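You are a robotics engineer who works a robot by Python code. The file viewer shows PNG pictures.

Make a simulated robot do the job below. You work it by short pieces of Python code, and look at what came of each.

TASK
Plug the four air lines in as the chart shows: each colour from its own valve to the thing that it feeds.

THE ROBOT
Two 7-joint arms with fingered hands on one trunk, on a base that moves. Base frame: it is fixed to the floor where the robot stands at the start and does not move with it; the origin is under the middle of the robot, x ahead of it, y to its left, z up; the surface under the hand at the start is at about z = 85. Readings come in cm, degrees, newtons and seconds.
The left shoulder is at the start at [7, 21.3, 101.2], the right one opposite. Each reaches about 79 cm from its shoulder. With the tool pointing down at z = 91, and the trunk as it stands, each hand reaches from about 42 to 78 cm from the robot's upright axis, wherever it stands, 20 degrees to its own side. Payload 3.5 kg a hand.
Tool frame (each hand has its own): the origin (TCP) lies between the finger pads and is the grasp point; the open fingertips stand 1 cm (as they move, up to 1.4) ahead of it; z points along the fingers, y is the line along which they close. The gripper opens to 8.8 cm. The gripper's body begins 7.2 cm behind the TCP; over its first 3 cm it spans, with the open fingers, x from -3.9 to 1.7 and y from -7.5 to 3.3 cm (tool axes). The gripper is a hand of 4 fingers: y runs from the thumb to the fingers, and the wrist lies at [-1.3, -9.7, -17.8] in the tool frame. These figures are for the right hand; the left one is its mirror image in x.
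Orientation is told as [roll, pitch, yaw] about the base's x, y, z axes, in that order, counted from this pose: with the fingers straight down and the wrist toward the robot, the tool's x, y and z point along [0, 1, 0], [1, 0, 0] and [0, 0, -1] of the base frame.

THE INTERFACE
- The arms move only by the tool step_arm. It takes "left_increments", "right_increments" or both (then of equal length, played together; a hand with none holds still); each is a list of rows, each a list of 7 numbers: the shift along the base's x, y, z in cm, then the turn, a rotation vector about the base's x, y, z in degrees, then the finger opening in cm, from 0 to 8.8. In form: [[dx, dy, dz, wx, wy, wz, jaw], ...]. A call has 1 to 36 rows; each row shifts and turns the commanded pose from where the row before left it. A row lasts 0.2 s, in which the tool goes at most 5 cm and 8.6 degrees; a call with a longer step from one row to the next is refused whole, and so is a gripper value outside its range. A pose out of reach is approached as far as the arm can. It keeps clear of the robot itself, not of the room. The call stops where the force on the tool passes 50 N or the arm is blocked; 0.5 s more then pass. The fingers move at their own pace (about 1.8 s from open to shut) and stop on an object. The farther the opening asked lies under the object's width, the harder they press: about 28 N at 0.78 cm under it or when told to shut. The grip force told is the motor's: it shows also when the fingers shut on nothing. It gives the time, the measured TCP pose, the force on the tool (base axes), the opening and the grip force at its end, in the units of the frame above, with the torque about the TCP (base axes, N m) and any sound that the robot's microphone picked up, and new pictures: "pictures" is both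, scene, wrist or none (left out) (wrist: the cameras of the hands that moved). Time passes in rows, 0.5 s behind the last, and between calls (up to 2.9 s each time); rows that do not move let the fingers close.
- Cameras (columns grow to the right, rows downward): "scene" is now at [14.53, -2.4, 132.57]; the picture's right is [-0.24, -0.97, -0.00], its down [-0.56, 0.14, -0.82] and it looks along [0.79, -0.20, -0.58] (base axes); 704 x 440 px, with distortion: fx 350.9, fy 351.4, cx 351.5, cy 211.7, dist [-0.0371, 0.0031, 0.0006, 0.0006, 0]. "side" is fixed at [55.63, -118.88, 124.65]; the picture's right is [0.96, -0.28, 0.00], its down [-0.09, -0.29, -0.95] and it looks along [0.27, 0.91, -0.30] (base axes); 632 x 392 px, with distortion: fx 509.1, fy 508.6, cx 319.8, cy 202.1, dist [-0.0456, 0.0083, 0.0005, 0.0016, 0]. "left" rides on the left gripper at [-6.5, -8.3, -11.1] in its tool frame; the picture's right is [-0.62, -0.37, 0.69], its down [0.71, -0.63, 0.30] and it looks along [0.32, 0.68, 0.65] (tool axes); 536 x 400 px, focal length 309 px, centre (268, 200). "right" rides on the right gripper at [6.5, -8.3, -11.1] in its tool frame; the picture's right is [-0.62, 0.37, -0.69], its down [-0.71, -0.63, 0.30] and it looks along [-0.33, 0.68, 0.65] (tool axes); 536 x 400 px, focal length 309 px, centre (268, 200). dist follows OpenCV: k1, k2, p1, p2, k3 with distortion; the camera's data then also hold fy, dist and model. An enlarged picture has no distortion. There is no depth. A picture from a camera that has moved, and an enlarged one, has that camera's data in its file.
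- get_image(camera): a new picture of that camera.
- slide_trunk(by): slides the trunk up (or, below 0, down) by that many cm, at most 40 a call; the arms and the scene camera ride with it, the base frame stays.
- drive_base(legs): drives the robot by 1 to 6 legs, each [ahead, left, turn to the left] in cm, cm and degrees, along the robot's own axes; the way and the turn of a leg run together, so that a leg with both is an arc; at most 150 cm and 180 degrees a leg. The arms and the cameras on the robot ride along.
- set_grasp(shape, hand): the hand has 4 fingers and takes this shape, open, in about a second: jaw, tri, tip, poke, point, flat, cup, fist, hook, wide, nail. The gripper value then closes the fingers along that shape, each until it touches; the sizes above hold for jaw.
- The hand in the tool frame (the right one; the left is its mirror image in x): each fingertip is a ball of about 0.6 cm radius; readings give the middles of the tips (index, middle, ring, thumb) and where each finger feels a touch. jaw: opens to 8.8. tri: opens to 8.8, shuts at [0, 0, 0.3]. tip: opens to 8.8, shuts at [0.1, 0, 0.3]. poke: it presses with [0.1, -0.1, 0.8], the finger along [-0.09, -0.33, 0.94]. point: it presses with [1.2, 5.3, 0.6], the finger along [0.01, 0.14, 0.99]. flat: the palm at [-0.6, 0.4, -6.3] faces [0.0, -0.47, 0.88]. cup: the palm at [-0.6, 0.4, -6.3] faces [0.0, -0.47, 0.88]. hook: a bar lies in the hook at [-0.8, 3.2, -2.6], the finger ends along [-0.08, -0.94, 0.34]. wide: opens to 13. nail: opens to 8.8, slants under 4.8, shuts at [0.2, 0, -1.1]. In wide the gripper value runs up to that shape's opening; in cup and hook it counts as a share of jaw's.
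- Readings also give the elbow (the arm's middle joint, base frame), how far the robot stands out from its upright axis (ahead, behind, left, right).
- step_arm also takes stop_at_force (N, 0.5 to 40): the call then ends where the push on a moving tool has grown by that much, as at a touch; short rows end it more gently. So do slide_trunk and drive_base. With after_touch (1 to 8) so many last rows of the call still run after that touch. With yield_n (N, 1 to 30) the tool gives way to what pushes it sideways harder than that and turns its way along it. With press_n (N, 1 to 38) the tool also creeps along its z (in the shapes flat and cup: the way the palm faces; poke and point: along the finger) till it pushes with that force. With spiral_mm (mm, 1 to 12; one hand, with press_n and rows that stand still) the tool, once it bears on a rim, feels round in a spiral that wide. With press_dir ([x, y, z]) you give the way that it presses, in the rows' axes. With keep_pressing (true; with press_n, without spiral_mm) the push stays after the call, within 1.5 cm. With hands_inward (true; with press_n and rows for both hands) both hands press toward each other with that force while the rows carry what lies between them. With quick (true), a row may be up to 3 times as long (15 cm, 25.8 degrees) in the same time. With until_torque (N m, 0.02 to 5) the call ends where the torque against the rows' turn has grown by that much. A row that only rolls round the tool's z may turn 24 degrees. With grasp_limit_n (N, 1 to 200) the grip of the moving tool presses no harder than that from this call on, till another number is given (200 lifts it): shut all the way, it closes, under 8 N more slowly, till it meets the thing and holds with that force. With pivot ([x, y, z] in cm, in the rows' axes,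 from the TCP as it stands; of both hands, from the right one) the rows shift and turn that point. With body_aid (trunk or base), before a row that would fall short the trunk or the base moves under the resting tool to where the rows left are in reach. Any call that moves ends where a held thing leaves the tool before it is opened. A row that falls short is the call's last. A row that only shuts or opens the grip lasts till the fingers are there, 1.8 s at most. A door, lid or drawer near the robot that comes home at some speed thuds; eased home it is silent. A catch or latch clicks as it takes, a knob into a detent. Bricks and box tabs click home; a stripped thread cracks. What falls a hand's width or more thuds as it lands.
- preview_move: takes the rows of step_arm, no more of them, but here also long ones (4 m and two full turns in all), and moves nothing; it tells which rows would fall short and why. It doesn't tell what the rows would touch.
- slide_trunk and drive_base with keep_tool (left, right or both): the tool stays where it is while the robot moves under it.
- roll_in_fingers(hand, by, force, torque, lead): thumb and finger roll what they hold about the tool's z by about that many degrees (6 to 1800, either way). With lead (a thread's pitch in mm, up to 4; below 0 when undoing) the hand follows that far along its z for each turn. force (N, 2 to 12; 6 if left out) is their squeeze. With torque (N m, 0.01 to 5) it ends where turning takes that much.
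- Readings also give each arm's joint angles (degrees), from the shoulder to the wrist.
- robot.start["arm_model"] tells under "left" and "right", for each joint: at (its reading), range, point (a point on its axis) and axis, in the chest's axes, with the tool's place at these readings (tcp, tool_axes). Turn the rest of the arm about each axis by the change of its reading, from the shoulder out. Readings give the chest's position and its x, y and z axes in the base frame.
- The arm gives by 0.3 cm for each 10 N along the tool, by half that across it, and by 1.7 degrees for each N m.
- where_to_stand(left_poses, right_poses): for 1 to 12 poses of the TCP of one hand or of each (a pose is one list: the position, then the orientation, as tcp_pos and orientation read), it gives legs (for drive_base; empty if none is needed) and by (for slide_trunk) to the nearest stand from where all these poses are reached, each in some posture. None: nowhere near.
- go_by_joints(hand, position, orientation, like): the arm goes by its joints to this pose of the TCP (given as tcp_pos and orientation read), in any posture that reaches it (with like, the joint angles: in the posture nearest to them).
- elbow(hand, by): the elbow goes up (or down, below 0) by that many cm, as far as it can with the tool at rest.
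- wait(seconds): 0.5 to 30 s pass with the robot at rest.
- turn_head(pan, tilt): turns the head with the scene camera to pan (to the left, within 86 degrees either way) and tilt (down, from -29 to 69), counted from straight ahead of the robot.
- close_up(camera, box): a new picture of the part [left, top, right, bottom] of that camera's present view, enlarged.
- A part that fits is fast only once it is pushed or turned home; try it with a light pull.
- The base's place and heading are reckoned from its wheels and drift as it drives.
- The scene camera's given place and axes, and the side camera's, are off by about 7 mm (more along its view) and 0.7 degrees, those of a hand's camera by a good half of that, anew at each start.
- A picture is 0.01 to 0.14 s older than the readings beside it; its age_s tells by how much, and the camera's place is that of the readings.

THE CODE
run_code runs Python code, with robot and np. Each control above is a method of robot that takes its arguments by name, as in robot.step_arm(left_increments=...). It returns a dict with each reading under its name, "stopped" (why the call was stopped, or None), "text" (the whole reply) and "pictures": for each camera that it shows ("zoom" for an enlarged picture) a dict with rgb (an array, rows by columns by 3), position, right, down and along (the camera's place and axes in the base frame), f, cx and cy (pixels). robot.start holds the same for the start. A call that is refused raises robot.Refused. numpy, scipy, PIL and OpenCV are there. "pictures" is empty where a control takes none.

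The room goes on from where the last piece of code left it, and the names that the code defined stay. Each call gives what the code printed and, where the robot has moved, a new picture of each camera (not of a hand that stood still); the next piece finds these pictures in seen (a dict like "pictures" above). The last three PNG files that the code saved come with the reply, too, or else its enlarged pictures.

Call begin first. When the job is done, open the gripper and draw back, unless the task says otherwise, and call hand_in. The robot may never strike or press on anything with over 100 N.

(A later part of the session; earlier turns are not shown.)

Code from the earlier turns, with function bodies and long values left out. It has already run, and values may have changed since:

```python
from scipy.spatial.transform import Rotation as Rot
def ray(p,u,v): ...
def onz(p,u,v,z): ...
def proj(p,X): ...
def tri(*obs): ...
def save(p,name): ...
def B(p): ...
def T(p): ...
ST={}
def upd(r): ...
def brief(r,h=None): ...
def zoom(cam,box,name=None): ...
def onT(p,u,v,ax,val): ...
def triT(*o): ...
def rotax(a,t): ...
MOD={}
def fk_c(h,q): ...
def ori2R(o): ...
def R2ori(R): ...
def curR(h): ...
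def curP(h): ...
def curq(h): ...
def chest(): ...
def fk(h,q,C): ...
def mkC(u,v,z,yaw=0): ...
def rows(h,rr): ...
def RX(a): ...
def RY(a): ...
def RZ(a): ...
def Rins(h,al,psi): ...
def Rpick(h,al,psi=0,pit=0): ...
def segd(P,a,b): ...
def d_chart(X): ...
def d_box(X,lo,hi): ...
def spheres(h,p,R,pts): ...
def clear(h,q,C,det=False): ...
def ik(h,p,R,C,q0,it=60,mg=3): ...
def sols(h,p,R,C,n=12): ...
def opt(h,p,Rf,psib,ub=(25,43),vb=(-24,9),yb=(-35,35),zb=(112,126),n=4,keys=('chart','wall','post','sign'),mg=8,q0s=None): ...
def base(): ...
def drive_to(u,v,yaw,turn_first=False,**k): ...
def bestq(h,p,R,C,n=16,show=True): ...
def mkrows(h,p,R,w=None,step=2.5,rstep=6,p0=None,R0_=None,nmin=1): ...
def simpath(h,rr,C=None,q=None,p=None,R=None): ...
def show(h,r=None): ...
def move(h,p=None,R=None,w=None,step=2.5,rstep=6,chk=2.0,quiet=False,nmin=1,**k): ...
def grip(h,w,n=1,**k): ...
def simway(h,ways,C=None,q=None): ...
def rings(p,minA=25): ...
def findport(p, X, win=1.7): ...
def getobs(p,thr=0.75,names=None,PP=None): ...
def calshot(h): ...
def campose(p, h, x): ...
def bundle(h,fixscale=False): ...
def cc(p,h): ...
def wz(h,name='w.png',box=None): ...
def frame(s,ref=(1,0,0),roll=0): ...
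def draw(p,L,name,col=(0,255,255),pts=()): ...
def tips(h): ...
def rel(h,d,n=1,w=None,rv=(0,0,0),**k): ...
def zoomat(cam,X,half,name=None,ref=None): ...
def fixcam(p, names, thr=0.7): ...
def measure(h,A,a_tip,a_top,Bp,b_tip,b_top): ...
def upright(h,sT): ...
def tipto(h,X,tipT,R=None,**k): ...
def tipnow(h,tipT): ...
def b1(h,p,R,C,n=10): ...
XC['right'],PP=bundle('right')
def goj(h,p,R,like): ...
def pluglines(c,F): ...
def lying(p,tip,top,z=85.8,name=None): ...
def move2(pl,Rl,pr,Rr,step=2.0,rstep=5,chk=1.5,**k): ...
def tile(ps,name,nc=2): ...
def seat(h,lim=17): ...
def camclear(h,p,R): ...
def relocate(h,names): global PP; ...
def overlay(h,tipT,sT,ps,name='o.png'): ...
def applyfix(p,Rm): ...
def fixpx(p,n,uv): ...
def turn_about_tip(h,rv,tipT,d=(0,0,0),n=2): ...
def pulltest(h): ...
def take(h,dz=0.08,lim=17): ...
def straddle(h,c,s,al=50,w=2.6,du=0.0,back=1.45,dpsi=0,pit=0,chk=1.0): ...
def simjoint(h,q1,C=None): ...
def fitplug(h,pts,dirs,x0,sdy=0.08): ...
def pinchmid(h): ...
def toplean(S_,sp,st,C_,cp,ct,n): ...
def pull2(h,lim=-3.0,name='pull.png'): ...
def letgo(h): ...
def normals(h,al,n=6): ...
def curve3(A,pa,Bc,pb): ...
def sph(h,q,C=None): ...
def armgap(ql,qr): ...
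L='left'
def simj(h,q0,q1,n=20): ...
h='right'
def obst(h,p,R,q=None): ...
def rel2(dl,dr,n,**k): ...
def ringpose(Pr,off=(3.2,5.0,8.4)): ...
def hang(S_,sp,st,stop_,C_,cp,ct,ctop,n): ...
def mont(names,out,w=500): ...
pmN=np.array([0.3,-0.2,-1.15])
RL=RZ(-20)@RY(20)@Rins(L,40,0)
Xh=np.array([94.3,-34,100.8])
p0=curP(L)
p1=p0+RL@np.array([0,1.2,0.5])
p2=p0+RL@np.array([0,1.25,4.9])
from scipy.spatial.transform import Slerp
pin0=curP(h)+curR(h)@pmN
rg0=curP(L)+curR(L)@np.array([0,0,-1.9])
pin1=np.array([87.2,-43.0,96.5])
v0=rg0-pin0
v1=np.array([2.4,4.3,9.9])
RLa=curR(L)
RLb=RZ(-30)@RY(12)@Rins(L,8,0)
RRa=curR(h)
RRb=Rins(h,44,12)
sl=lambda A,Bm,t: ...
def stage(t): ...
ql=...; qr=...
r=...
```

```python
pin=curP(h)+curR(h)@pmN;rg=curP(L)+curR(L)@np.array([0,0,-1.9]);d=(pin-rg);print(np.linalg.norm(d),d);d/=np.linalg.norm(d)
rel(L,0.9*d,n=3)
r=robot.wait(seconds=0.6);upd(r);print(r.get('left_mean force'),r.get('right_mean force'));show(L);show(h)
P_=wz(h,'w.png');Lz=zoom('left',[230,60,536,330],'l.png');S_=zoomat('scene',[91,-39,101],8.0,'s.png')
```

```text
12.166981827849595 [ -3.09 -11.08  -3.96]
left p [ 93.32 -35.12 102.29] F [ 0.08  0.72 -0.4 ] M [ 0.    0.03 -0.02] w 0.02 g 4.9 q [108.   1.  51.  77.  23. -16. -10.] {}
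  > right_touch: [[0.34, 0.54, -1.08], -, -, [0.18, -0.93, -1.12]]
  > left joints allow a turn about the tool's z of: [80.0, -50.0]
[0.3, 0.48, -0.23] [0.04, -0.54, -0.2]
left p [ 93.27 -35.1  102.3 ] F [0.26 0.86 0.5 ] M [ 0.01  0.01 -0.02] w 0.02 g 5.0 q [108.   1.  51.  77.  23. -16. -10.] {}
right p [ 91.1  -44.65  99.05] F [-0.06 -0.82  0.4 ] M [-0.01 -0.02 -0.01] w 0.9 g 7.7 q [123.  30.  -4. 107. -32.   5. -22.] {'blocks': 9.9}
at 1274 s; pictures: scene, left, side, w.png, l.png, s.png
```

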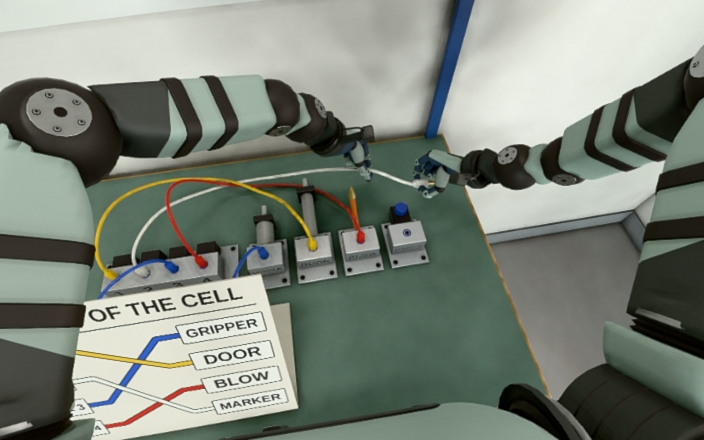

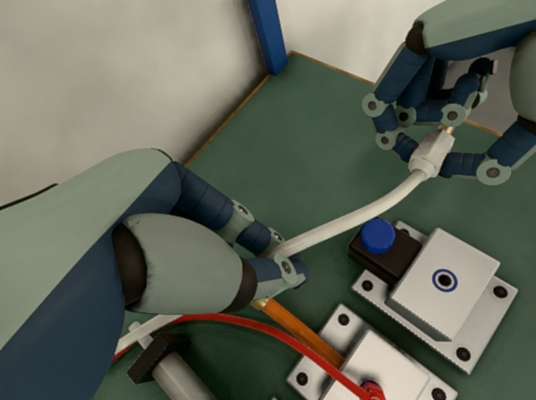

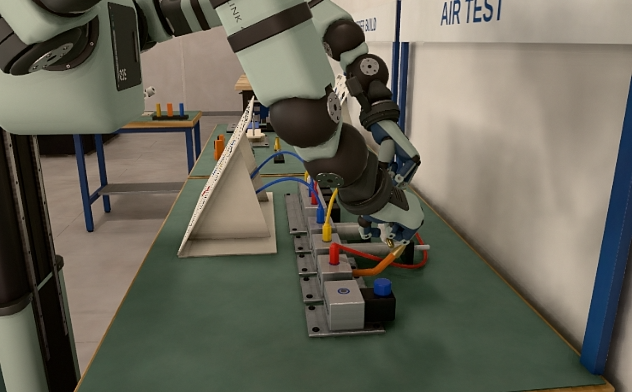

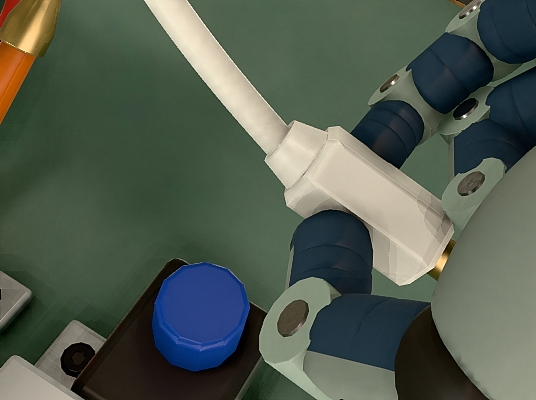

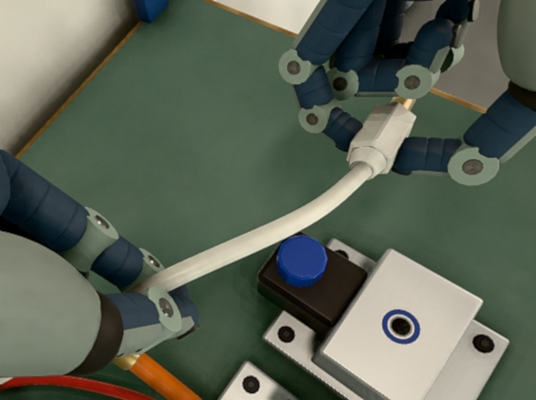

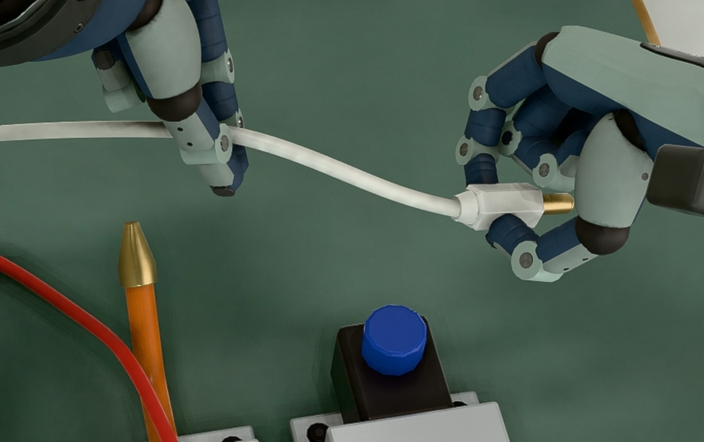

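```python
rT=np.array([0,0,-1.9])
pin0=curP(h)+curR(h)@pmN;rg0=curP(L)+curR(L)@rT;v0=rg0-pin0;print(np.linalg.norm(v0),v0)
pin1=np.array([87.2,-43.0,96.5]);v1=np.array([1.5,2.6,11.2])
RLa=curR(L);RLb=RZ(-30)@RY(12)@Rins(L,-5,0);RRa=curR(h);RRb=Rins(h,44,8)
def stage(t,D):
    pin=pin0+(pin1-pin0)*t;d=(1-t)*v0/np.linalg.norm(v0)+t*v1/np.linalg.norm(v1);d/=np.linalg.norm(d)
    rg=pin+d*D;Rl=sl(RLa,RLb,t);Rr_=sl(RRa,RRb,t)
    return rg-Rl@rT,Rl,pin-Rr_@pmN,Rr_
ql=curq(L);qr=curq(h)
for t in(0.25,0.5,0.75,1.0):
    a=stage(t,11.6);ql,e1=ik(L,a[0],a[1],chest(),ql);qr,e2=ik(h,a[2],a[3],chest(),qr)
    print(t,a[0],a[2],e1,e2,np.round(ql),np.round(qr),armgap(ql,qr),obst(h,a[2],a[3],qr)['knob'],{k:v[0] for k,v in clear(L,ql,chest(),True).items() if v[0]<8})
a=stage(1,11.6);ql,e1=ik(L,a[0]+[-1.3,0.5,-4.8],a[1],chest(),ql);print(e1,np.round(ql),clear(L,ql,chest(),True),MOD[L]['lim'])
```

```text
11.620815989353416 [ 3.1  10.56  3.74]
0.25 [ 92.29 -35.52 103.67] [ 90.16 -44.09  98.15] 0 0 [113.  -4.  50.  77.  27. -16. -11.] [120.  32.  -3. 106. -35.   4. -24.] (8.7, (np.int64(15), np.int64(15))) (8.3, 20) {}
0.5 [ 91.13 -36.69 105.02] [ 89.21 -43.52  97.25] 0 0 [118. -10.  50.  78.  32. -16. -11.] [117.  33.  -2. 106. -38.   3. -26.] (7.7, (np.int64(15), np.int64(15))) (7.2, 20) {}
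0.75 [ 89.81 -38.37 105.81] [ 88.26 -42.96  96.36] 0 0 [122. -18.  50.  76.  36. -18. -11.] [114.  35.  -1. 105. -40.   2. -27.] (6.6, (np.int64(15), np.int64(15))) (6.1, 20) {}
1.0 [ 88.44 -40.06 105.85] [ 87.32 -42.39  95.46] 0 0 [111. -20.  69.  66.  62.  -5. -30.] [110.  36.  -0. 104. -43.   1. -28.] (5.5, (np.int64(15), np.int64(15))) (5.1, 20) {}
0 [106. -19.  66.  71.  60.   1. -27.] {'chart': (14.1, 3), 'table': (17.4, 20), 'wall': (23.8, 18), 'blocks': (12.1, 20), 'sign': (25.1, 14), 'post': (25.8, 18)} [[ -66.  170.]
 [ -23.  147.]
 [-147.  147.]
 [   2.  144.]
 [ -84.   84.]
 [-115.  115.]
 [-172.  172.]]
at 1274 s; pictures: none, as the robot has not moved
```

```python
RLb=RZ(-25)@RY(10)@Rins(L,4,0)
r=grip(h,0.0,2,grasp_limit_n=6)
D=11.85
def ten():
    r=robot.wait(seconds=0.5);upd(r)
    pin=curP(h)+curR(h)@pmN;rg=curP(L)+curR(L)@rT;d=(rg-pin);n=np.linalg.norm(d);d/=n
    fl=T(r.get('left_mean force',ST['left_force']));fr=T(r.get('right_mean force',ST['right_force']))
    print('dist',round(n,2),'tension',round(float(fr@d-fl@d)/2,2),fl,fr,'w',ST['right_width'],ST['right_grip_force']);return float(fr@d-fl@d)/2
import io,contextlib
for t in(0.15,0.3,0.45,0.6):
    with contextlib.redirect_stdout(io.StringIO()): r=move2(*stage(t,D),step=0.4,rstep=1.5,stop_at_force=4)
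    print(t,r['stopped']);f=ten();D+=float(np.clip((1.3-f)*0.08,-0.3,0.1))
    if r['stopped']: break
P_=wz(h,'w.png');Lz=zoom('left',[230,60,536,330],'l.png');S_=zoomat('scene',[89,-41,100],8.0,'s.png')
```

```text
0.15 None
dist 11.67 tension -0.36 [ 0.05  0.65 -0.4 ] [-0.23 -0.16 -0.31] w 0.89 6.1
0.3 None
dist 11.85 tension 0.58 [ 0.12 -0.02 -1.05] [-0.01  0.37  0.47] w 0.88 5.7
0.45 None
dist 12.06 tension 2.05 [-0.21 -1.23 -1.79] [0.52 1.49 1.2 ] w 0.89 6.0
0.6 None
dist 11.77 tension 1.62 [-0.   -0.4  -2.04] [0.01 0.65 1.27] w 0.89 5.5
at 1282 s; pictures: scene, right, left, side, w.png, l.png, s.png
```

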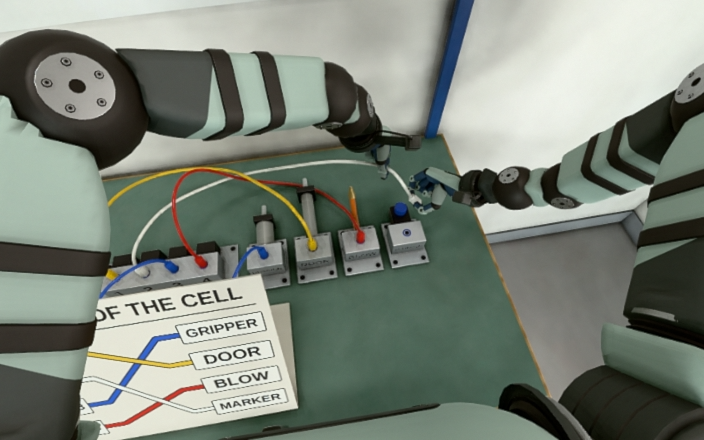

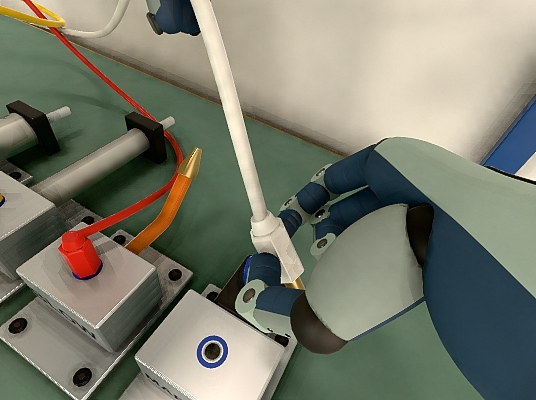

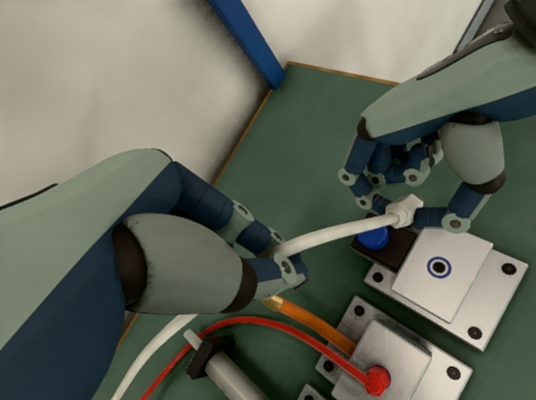

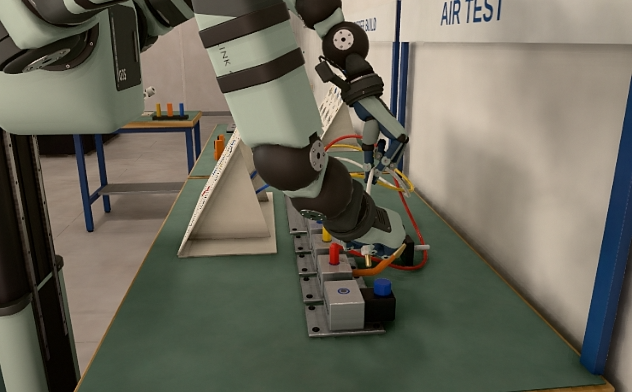

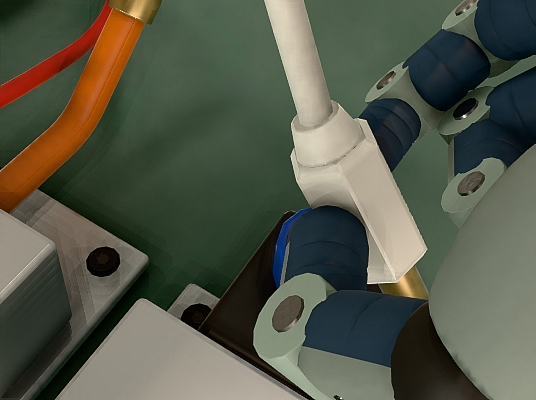

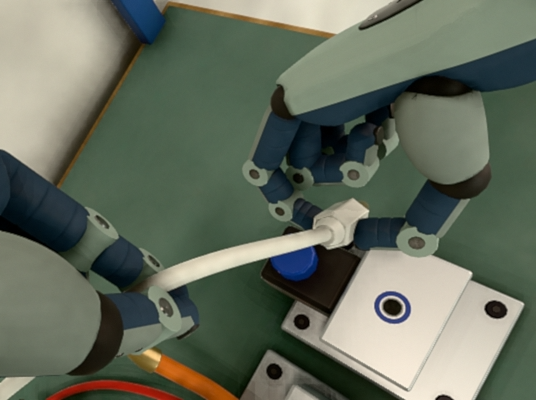

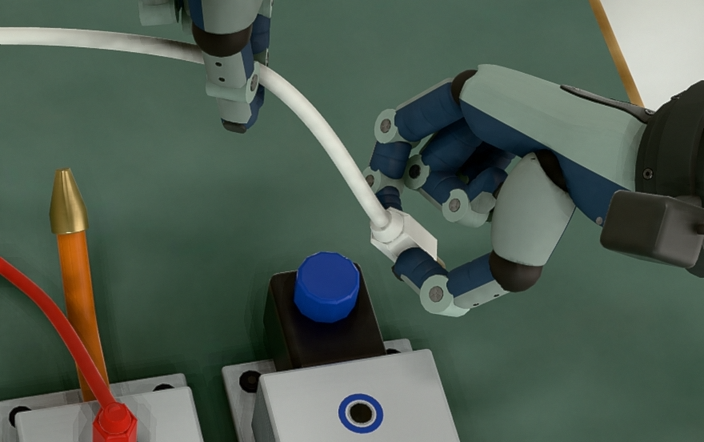

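```python
D-=0.1
for t in(0.7,0.8,0.9,1.0):
    with contextlib.redirect_stdout(io.StringIO()): r=move2(*stage(t,D),step=0.4,rstep=1.5,stop_at_force=4)
    print(t,r['stopped']);f=ten();D+=float(np.clip((1.2-f)*0.1,-0.35,0.1))-0.05
    if r['stopped']: break
show(L);show(h)
P_=wz(h,'w.png',[160,190,330,360]);C_=zoomat('side',PP['M']+[0,0,4],5.0,'c.png');S_=zoomat('scene',PP['M']+[0,0,4],5.0,'s.png')
```

```text
0.7 None
dist 11.8 tension 1.18 [-0.18 -0.31 -1.37] [0.56 0.42 0.81] w 0.89 5.8
0.8 None
dist 11.87 tension 1.93 [-0.37 -0.18 -2.16] [0.04 0.69 1.67] w 0.89 6.1
0.9 None
dist 11.65 tension 1.02 [-0.22 -0.12 -1.2 ] [-0.02  0.01  0.89] w 0.89 6.5
1.0 None
dist 11.59 tension 0.07 [ 0.3   0.22 -0.35] [ 0.04  0.03 -0.12] w 0.96 5.8
left p [ 88.24 -40.27 105.82] F [-0.11 -0.53 -0.9 ] M [0.01 0.02 0.02] w 0.02 g 5.1 q [123. -19.  52.  80.  38. -12.  -5.] {}
right p [ 87.41 -42.37  95.46] F [-0.15  0.28  0.8 ] M [0.04 0.02 0.  ] w 0.96 g 5.8 q [111.  36.  -1. 105. -43.   1. -29.] {'table': 10.9, 'blocks': 5.6}
at 1290 s; pictures: scene, right, left, side, w.png, c.png, s.png
```

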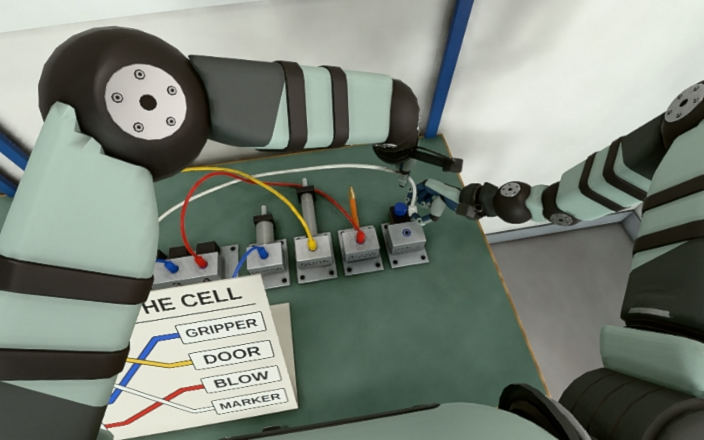

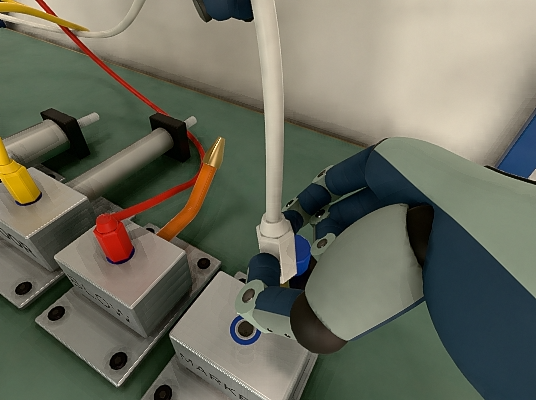

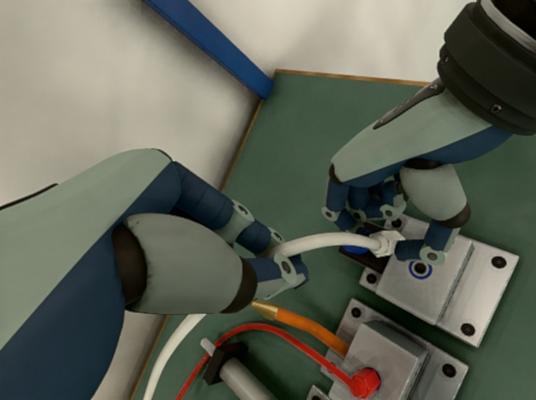

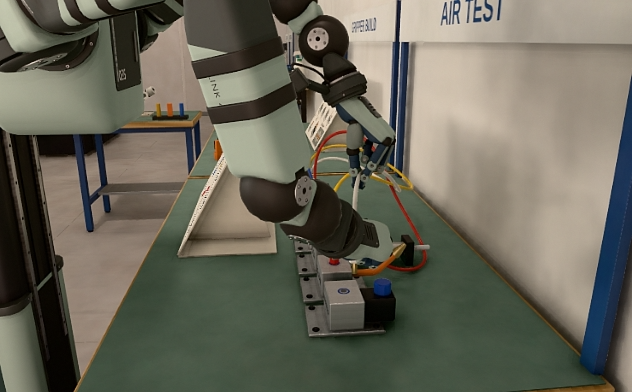

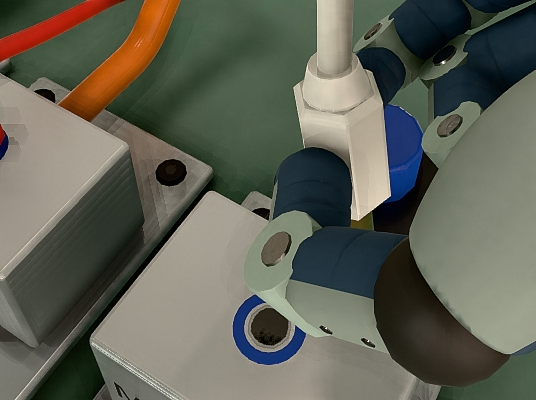

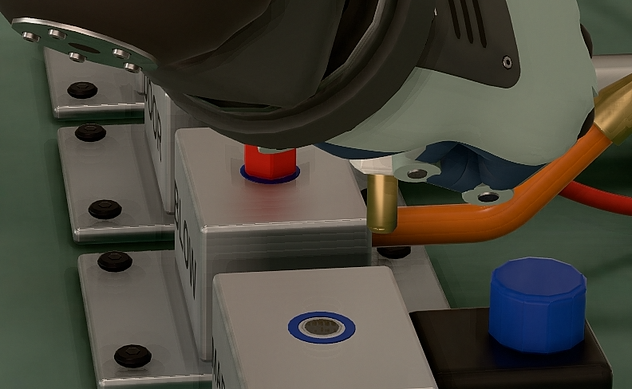

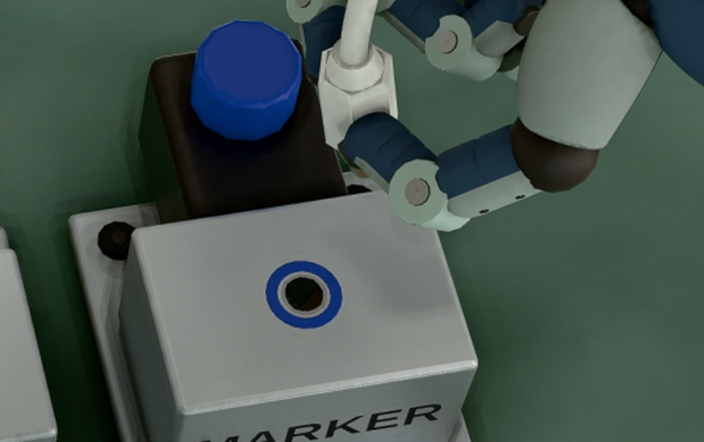

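```python
r=grip(h,0.0,2,grasp_limit_n=10)
pin=curP(h)+curR(h)@pmN;Rn=Rins(h,44,28)
dl=np.array([-0.7,0.2,-0.8])
r=move2(curP(L)+dl,curR(L),pin+dl-Rn@pmN,Rn,step=0.4,rstep=2,stop_at_force=4);ten()
P_=wz(h,'w.png',[160,190,330,360]);C_=zoomat('side',PP['M']+[0,0,4],5.0,'c.png');S_=zoomat('scene',PP['M']+[0,0,4],5.0,'s.png')
```

```text
left p [ 87.72 -39.96 105.06] F [ 0.04  0.92 -0.2 ] M [-0.01 -0.    0.  ] w 0.02 g 4.9 q [123. -19.  52.  82.  37. -10.  -4.] {}
right p [ 86.46 -42.28  94.68] F [-0.77 -0.24 -0.5 ] M [ 0.01  0.01 -0.03] w 0.88 g 9.8 q [106.  33.   0.  91. -48. -20. -31.] {'table': 10.1, 'blocks': 4.8}
  > right_touch: [[0.13, 0.65, -1.01], -, -, [0.17, -0.94, -1.14]]
  > left joints allow a turn about the tool's z of: [100.0, 0.0]
  > right joints allow a turn about the tool's z of: [100.0, -40.0]
dist 11.68 tension -0.0 [ 0.31  0.16 -0.31] [-0.08 -0.28 -0.15] w 0.88 10.3
at 1297 s; pictures: scene, right, left, side, w.png, c.png, s.png
```

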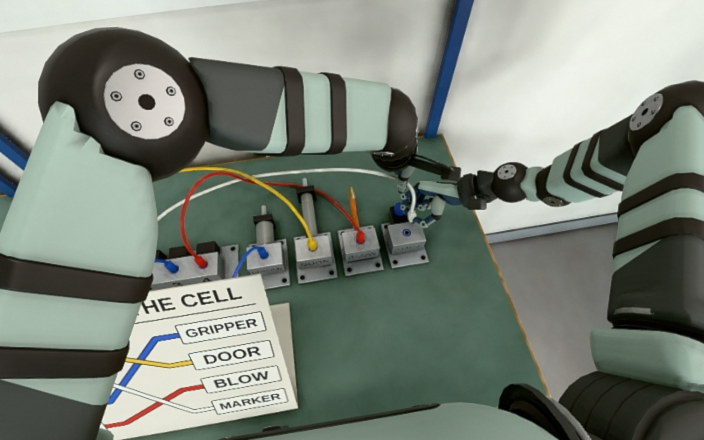

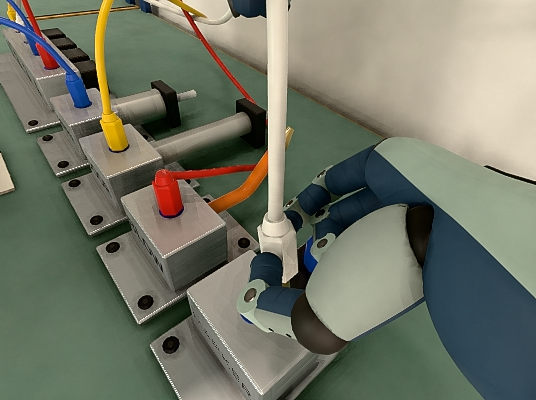

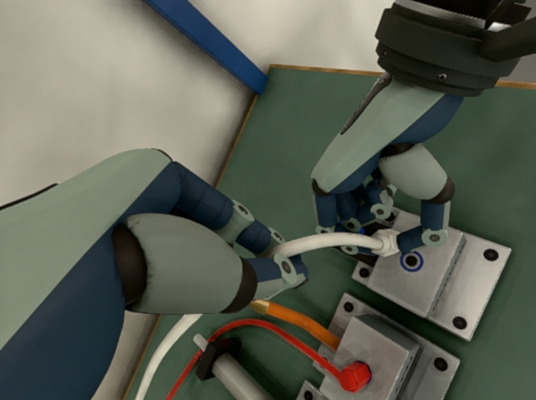

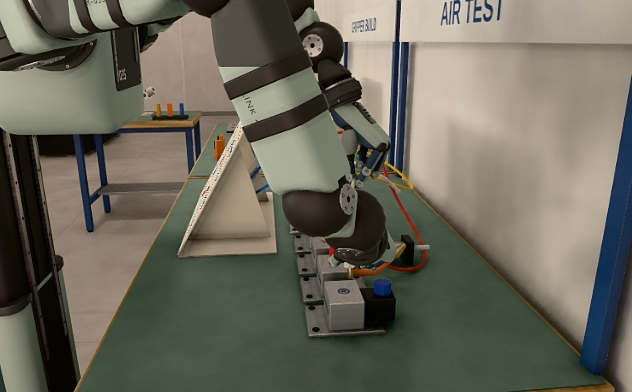

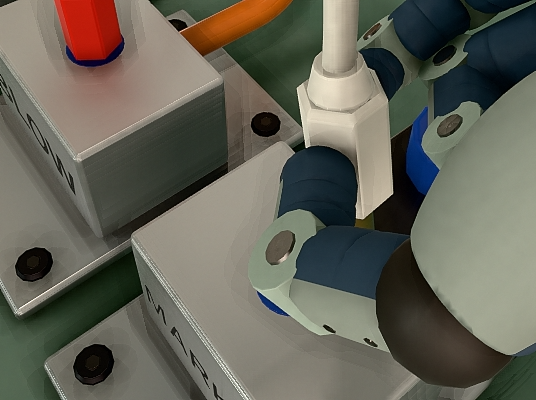

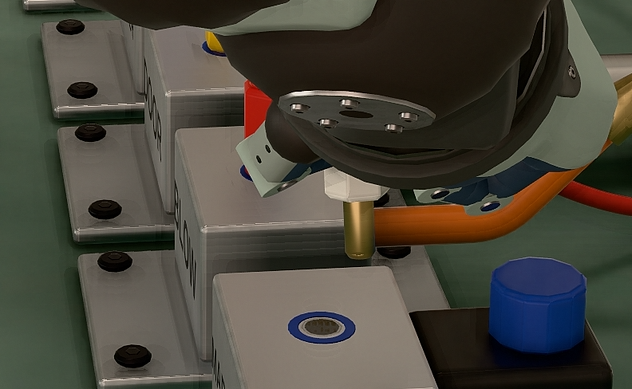

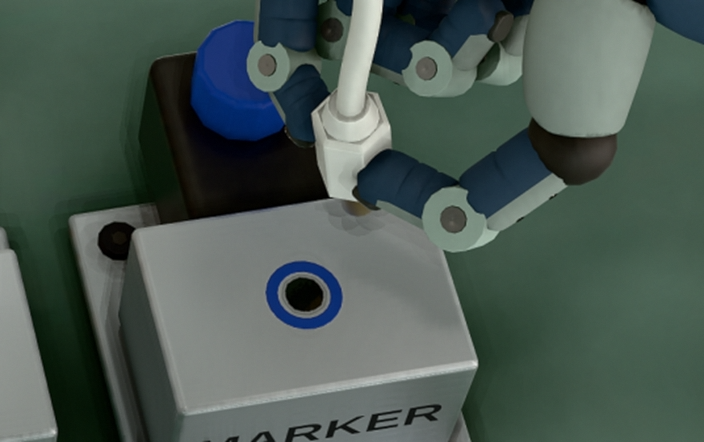

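```python
Sf=fixpx(S_,'M',(304,294));Cf=fixpx(C_,'M',(322,327))
t,e=triT((Sf,356,203),(Cf,361,255));print('tip-port',t-PP['M'],e,'pinch-port',curP(h)+curR(h)@pmN-PP['M'])
tipT,sT=fitplug(h,[(Sf,0,356,203),(Cf,0,361,255),(Cf,1.5,357,193),(Sf,4.8,351,110),(P_,4.8,339,66)],[],np.r_[t,0,0])
overlay(h,tipT,sT,[Sf,Cf,P_])
```

```text
tip-port [ 0.81 -1.08  2.55] [0.02, 0.02] pinch-port [ 0.71 -0.41  5.62]
tip [ 86.67 -43.54  92.7 ] lean of top [-2.34 11.05] sd [0.04 0.05 0.04] res [-0.23 -0.03  0.11 -0.95  0.4   0.9  -0.47 -0.4  -0.15  0.65 -0.93  1.3 ]
tool [-2.24 -0.42  0.59] [-0.82 -0.06  0.57] alpha 54.93493503303354
at 1297 s; pictures: o.png
```

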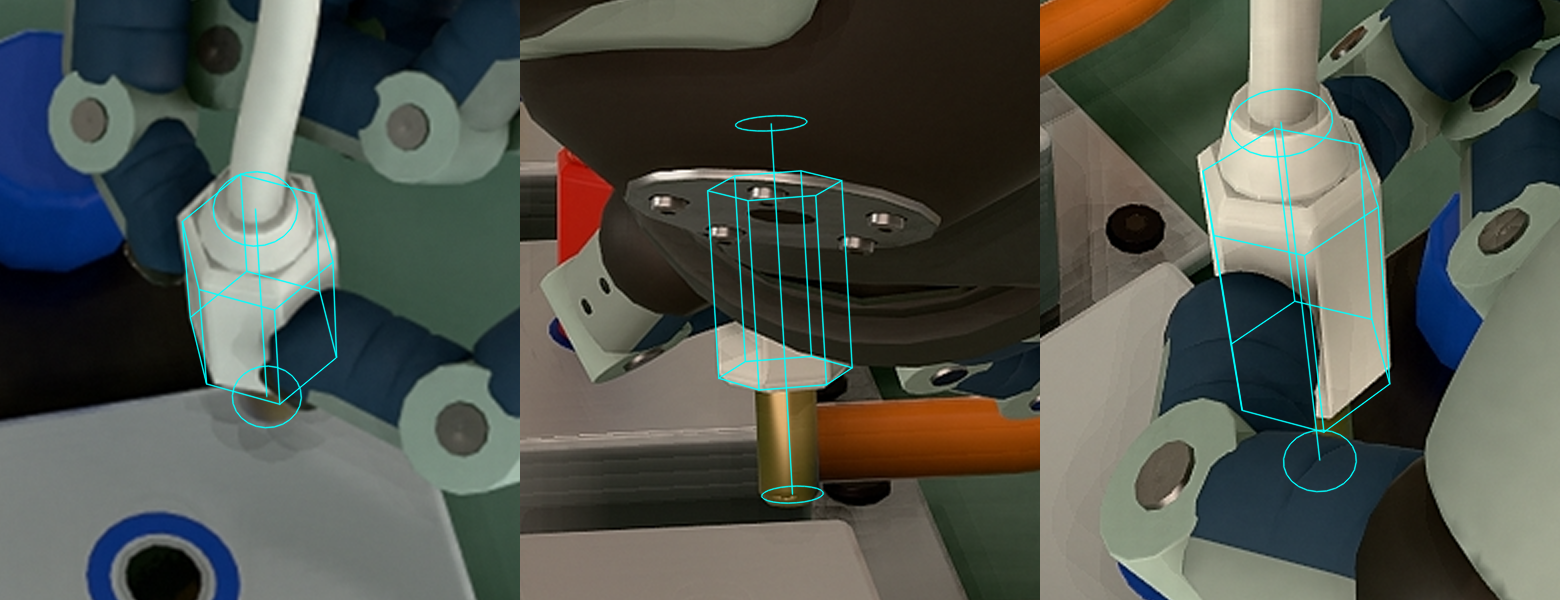

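```python
Rn=Rins(h,48,28)
tip=curP(h)+curR(h)@tipT;tgt=PP['M']+[0,0,0.6]
pr=tgt-Rn@tipT;dl=(pr+Rn@pmN)-(curP(h)+curR(h)@pmN);print(dl)
r=move2(curP(L)+dl+[0,-0.1,-0.05],curR(L),pr,Rn,step=0.4,rstep=1.5,stop_at_force=3.5);ten()
P_=wz(h,'w.png',[160,190,330,360]);C_=zoomat('side',PP['M']+[0,0,2],3.5,'c.png');S_=zoomat('scene',PP['M']+[0,0,2],3.5,'s.png')
```

```text
[-0.71  0.87 -1.96]
left p [ 86.9  -39.15 103.11] F [-0.59 -0.71 -1.1 ] M [ 0.01 -0.03 -0.01] w 0.02 g 5.2 q [121. -18.  52.  85.  36.  -7.  -3.] {}
right p [ 85.64 -41.38  92.6 ] F [-0.36  0.34  0.  ] M [0.02 0.01 0.02] w 0.88 g 10.4 q [ 99.  34.   4.  86. -50. -22. -30.] {'table': 7.9, 'blocks': 2.6}
  > right_touch: [[0.22, 0.63, -1.01], -, -, [0.18, -0.82, -1.09]]
  > left joints allow a turn about the tool's z of: [100.0, 0.0]
  > right joints allow a turn about the tool's z of: [110.0, -40.0]
dist 11.84 tension 0.31 [ 0.2   0.22 -0.42] [-0.26 -0.06  0.35] w 0.88 10.7
at 1300 s; pictures: scene, right, left, side, w.png, c.png, s.png
```

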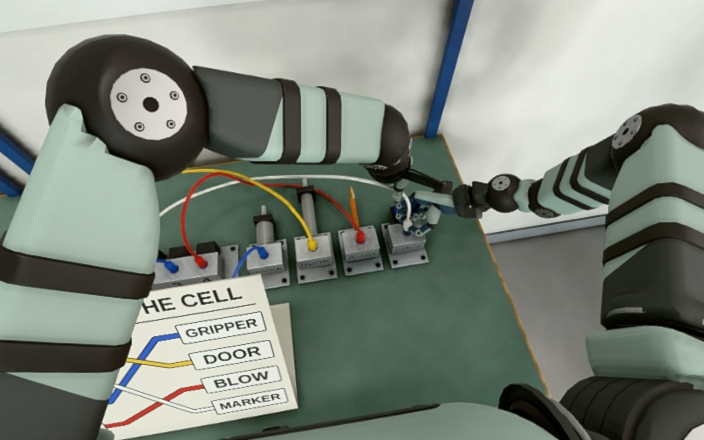

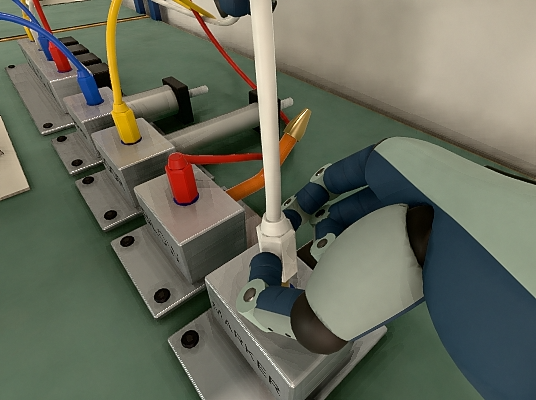

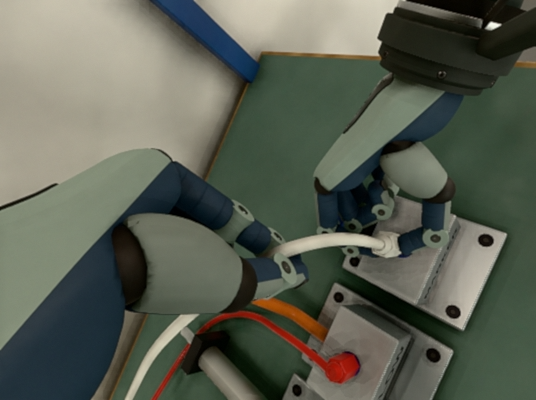

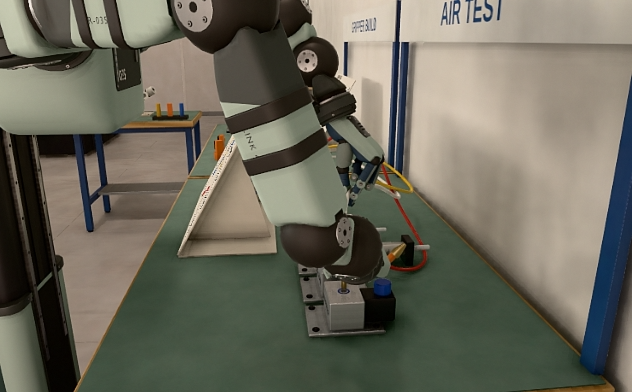

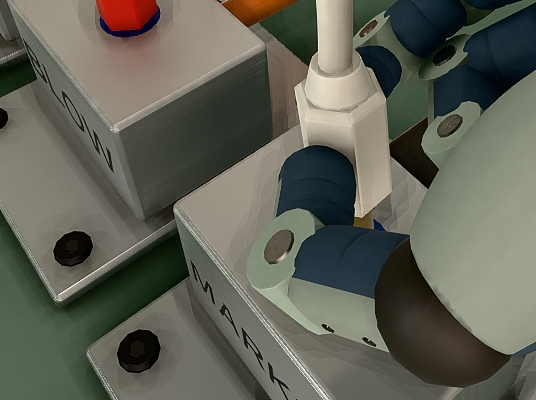

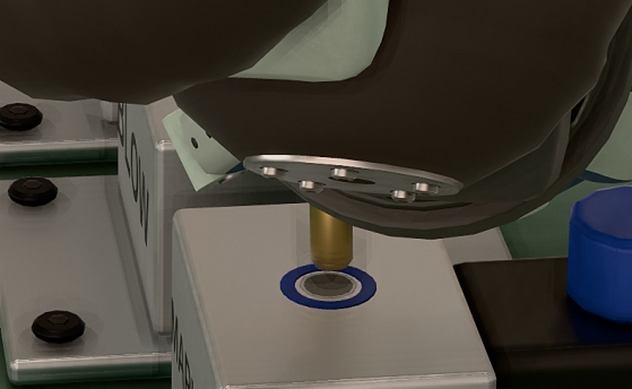

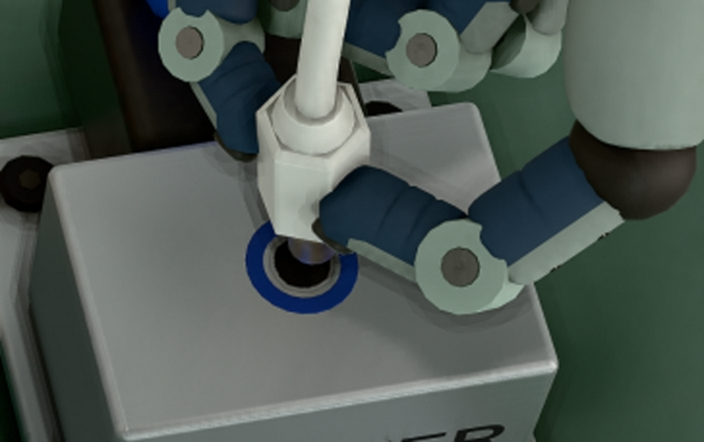

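```python
Sf=fixpx(S_,'M',(302,263));Cf=fixpx(C_,'M',(328,286))
t,e=triT((Sf,311,244),(Cf,332,264));o=t-PP['M'];print('tip-port',o,e)
d=np.array([-o[0],-o[1],0]);rel2(d,d,2)
r=rel2([0,0,-0.9],[0,0,-0.9],9,stop_at_force=3.5);ten()
P_=wz(h,'w.png',[160,190,330,360]);C_=zoomat('side',PP['M']+[0,0,2],3.5,'c.png');S_=zoomat('scene',PP['M']+[0,0,2],3.5,'s.png')
```

```text
tip-port [ 0.06 -0.09  0.49] [0.01, 0.01]
left p [ 86.96 -39.12 103.07] F [ 0.26  0.86 -1.2 ] M [ 0.04 -0.01 -0.01] w 0.02 g 4.8 q [121. -18.  52.  85.  36.  -7.  -3.] {}
right p [ 85.46 -41.21  92.76] F [-0.45  0.23  0.8 ] M [-0.01  0.03  0.02] w 0.87 g 10.5 q [ 99.  34.   4.  87. -50. -21. -30.] {'table': 7.9, 'blocks': 2.6}
  > right_touch: [[0.35, 0.64, -1.06], -, -, [0.3, -0.9, -1.14]]
  > left joints allow a turn about the tool's z of: [110.0, 0.0]
  > right joints allow a turn about the tool's z of: [110.0, -40.0]
left p [ 86.95 -39.24 102.09] F [-0.28  0.46  0.3 ] M [0.03 0.01 0.  ] w 0.02 g 5.7 q [120. -19.  51.  84.  36.  -6.  -3.] {}
right p [ 85.72 -41.34  91.88] F [-0.87 -0.25  1.  ] M [ 0.01  0.01 -0.01] w 0.87 g 10.1 q [ 97.  34.   5.  85. -50. -22. -30.] {'table': 7.0, 'blocks': 1.7}
  > right_touch: [[0.3, 0.55, -1.01], -, -, [0.29, -0.9, -1.03]]
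  > left joints allow a turn about the tool's z of: [100.0, 0.0]
  > right joints allow a turn about the tool's z of: [110.0, -40.0]
dist 11.54 tension 0.11 [-0.01  0.48  0.62] [-0.28  0.38  0.91] w 0.87 9.8
at 1303 s; pictures: scene, right, left, side, w.png, c.png, s.png
```

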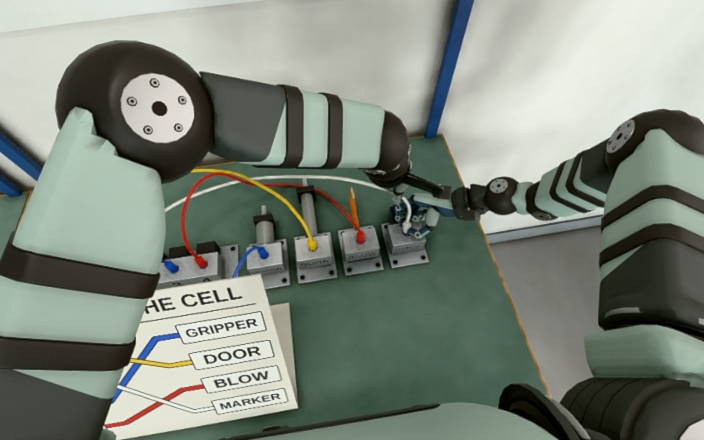

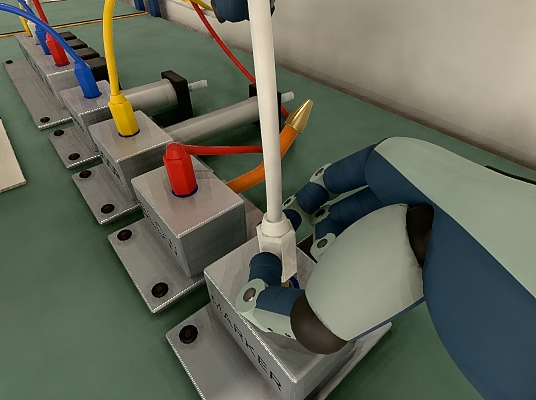

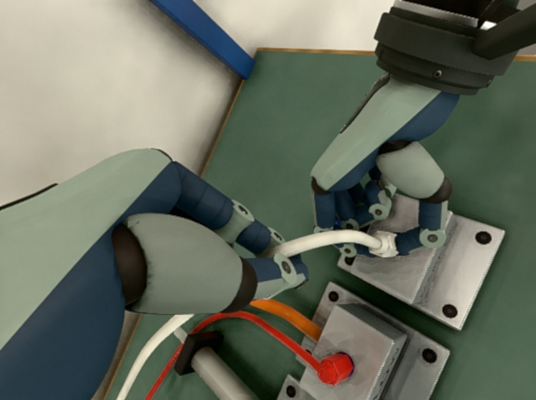

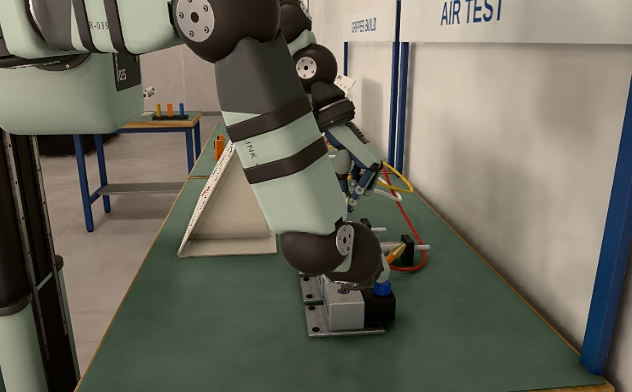

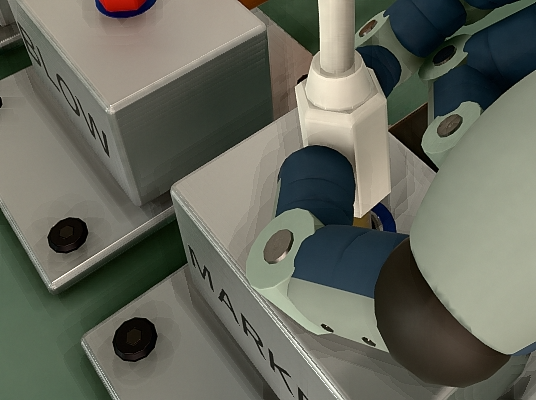

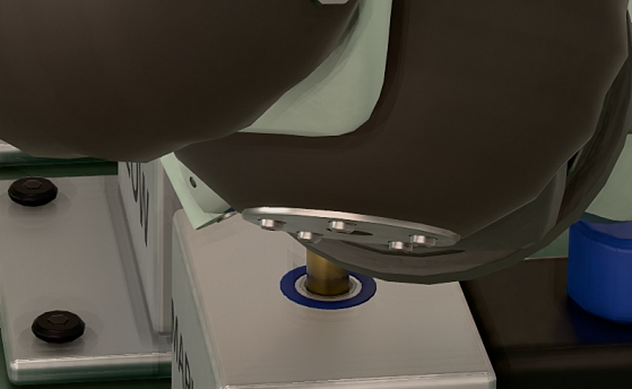

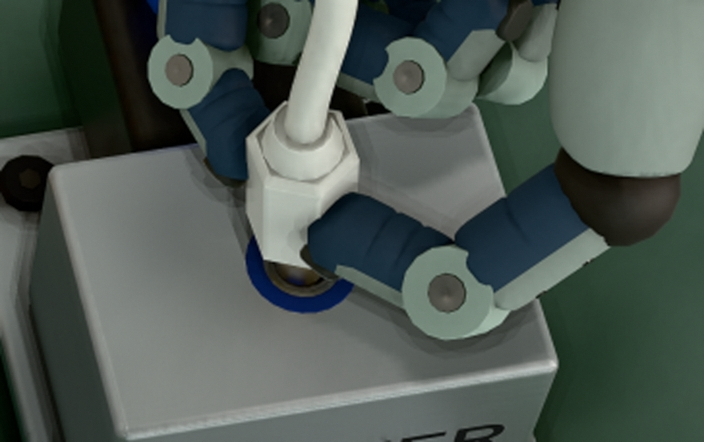

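```python
Sf=fixpx(S_,'M',(302,263));print(proj(Sf,B(PP['M']+[0,0,4.45])),onT(Sf,307,136,2,94.5)-PP['M'])
print('pinch-port',curP(h)+curR(h)@pmN-PP['M'])
r=grip(h,0.0,2,grasp_limit_n=6)
pin=curP(h)+curR(h)@pmN;Rn=Rins(h,44,28);d=np.array([0.1,-0.33,-0.1])
r=move2(curP(L)+[0.05,-0.3,0.05],curR(L),pin+d-Rn@pmN,Rn,step=0.1,rstep=1,stop_at_force=3.5);ten()
print('pinch-port',curP(h)+curR(h)@pmN-PP['M'])
P_=wz(h,'w.png',[160,190,330,360]);C_=zoomat('side',PP['M']+[0,0,2],3.5,'c.png');S_=zoomat('scene',PP['M']+[0,0,2],3.5,'s.png')
```

```text
[342.34 124.16] [-0.08  0.57  4.4 ]
pinch-port [-0.    0.46  2.77]
left p [ 86.98 -39.57 102.24] F [-0.65  0.8  -0.8 ] M [ 0.04 -0.01  0.04] w 0.02 g 5.4 q [120. -19.  51.  84.  36.  -6.  -3.] {}
right p [ 85.78 -41.55  91.81] F [0.58 1.32 1.5 ] M [0.01 0.   0.01] w 0.98 g 6.4 q [100.  32.   3.  88. -49. -18. -32.] {'table': 7.2, 'blocks': 1.9}
  > right_touch: [[0.15, 0.44, -0.94], -, -, [0.34, -0.96, -1.03]]
  > left joints allow a turn about the tool's z of: [100.0, 0.0]
  > right joints allow a turn about the tool's z of: [100.0, -40.0]
dist 11.65 tension 1.3 [-0.05  0.33 -1.  ] [0.3  1.27 1.43] w 0.99 6.1
pinch-port [0.03 0.29 2.73]
at 1306 s; pictures: scene, right, side, w.png, c.png, s.png
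```

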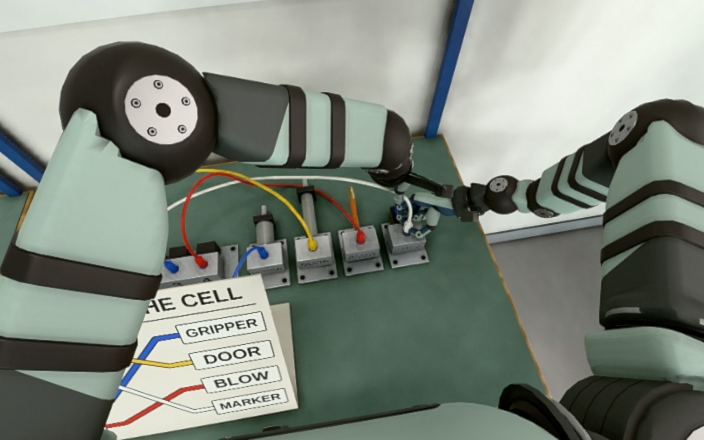

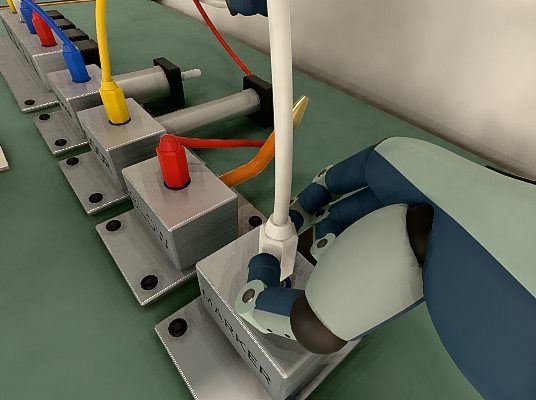

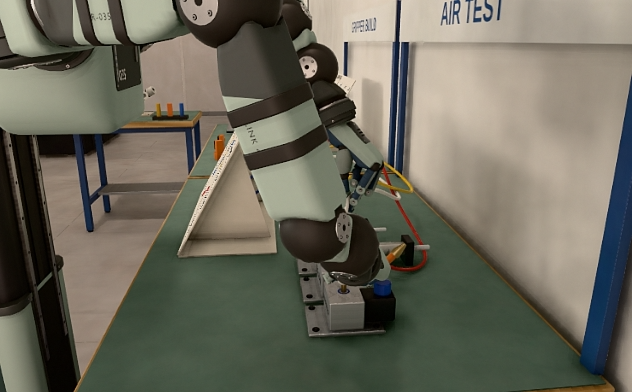

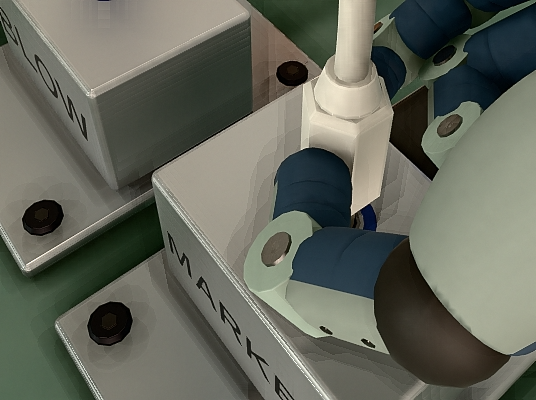

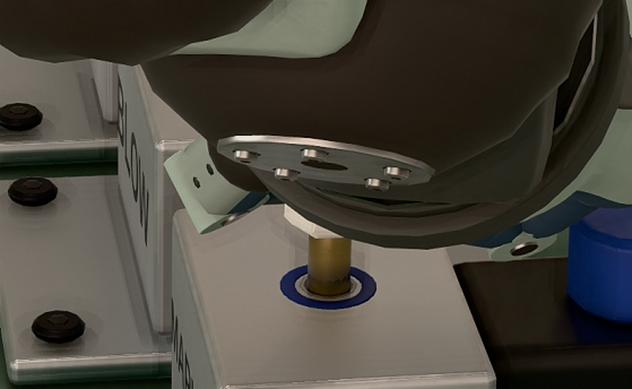

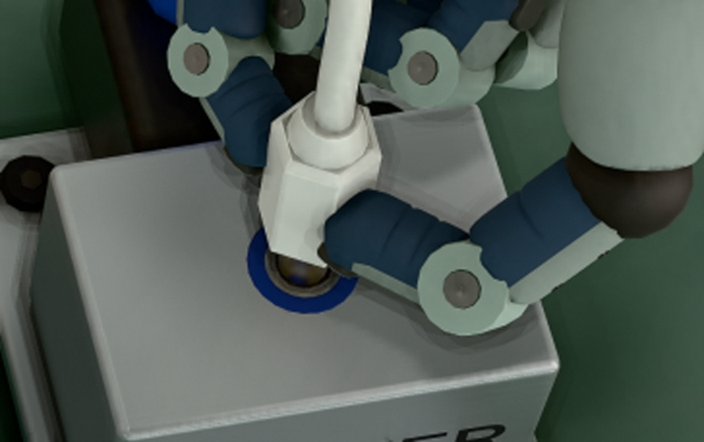

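```python
r=grip(h,0.0,2,grasp_limit_n=10)
r=rel2([0,-0.05,-0.8],[0,-0.05,-0.8],8,stop_at_force=5);ten()
print('pinch-port',curP(h)+curR(h)@pmN-PP['M'], ST[h+'_fingertips'])
P_=wz(h,'w.png',[160,190,330,360]);C_=zoomat('side',PP['M']+[0,0,2],3.5,'c.png');S_=zoomat('scene',PP['M']+[0,0,2],3.5,'s.png')
```

```text
left p [ 87.   -39.59 101.55] F [ 0.76 -0.88  0.4 ] M [ 0.01 -0.01 -0.01] w 0.02 g 5.0 q [117. -18.  53.  83.  39.  -5.  -5.] {}
right p [ 85.83 -41.64  91.18] F [0.04 1.53 5.1 ] M [-0.01 -0.04  0.01] w 0.95 g 10.0 q [ 98.  32.   3.  86. -49. -19. -32.] {'table': 6.6, 'blocks': 1.3}
  > right_touch: [[-0.03, 0.51, -0.78], -, -, [0.19, -0.98, -0.96]]
  > left joints allow a turn about the tool's z of: [100.0, 0.0]
  > right joints allow a turn about the tool's z of: [100.0, -40.0]
dist 11.61 tension 2.58 [ 0.08 -0.06  0.03] [0.51 1.31 4.99] w 0.95 10.1
pinch-port [0.08 0.22 2.11] [[0.33, 0.92, -1.05], [-0.72, -0.17, -4.85], [-2.09, -0.43, -5.45], [0.3, -1.39, -1.12]]
at 1309 s; pictures: scene, right, left, side, w.png, c.png, s.png
```

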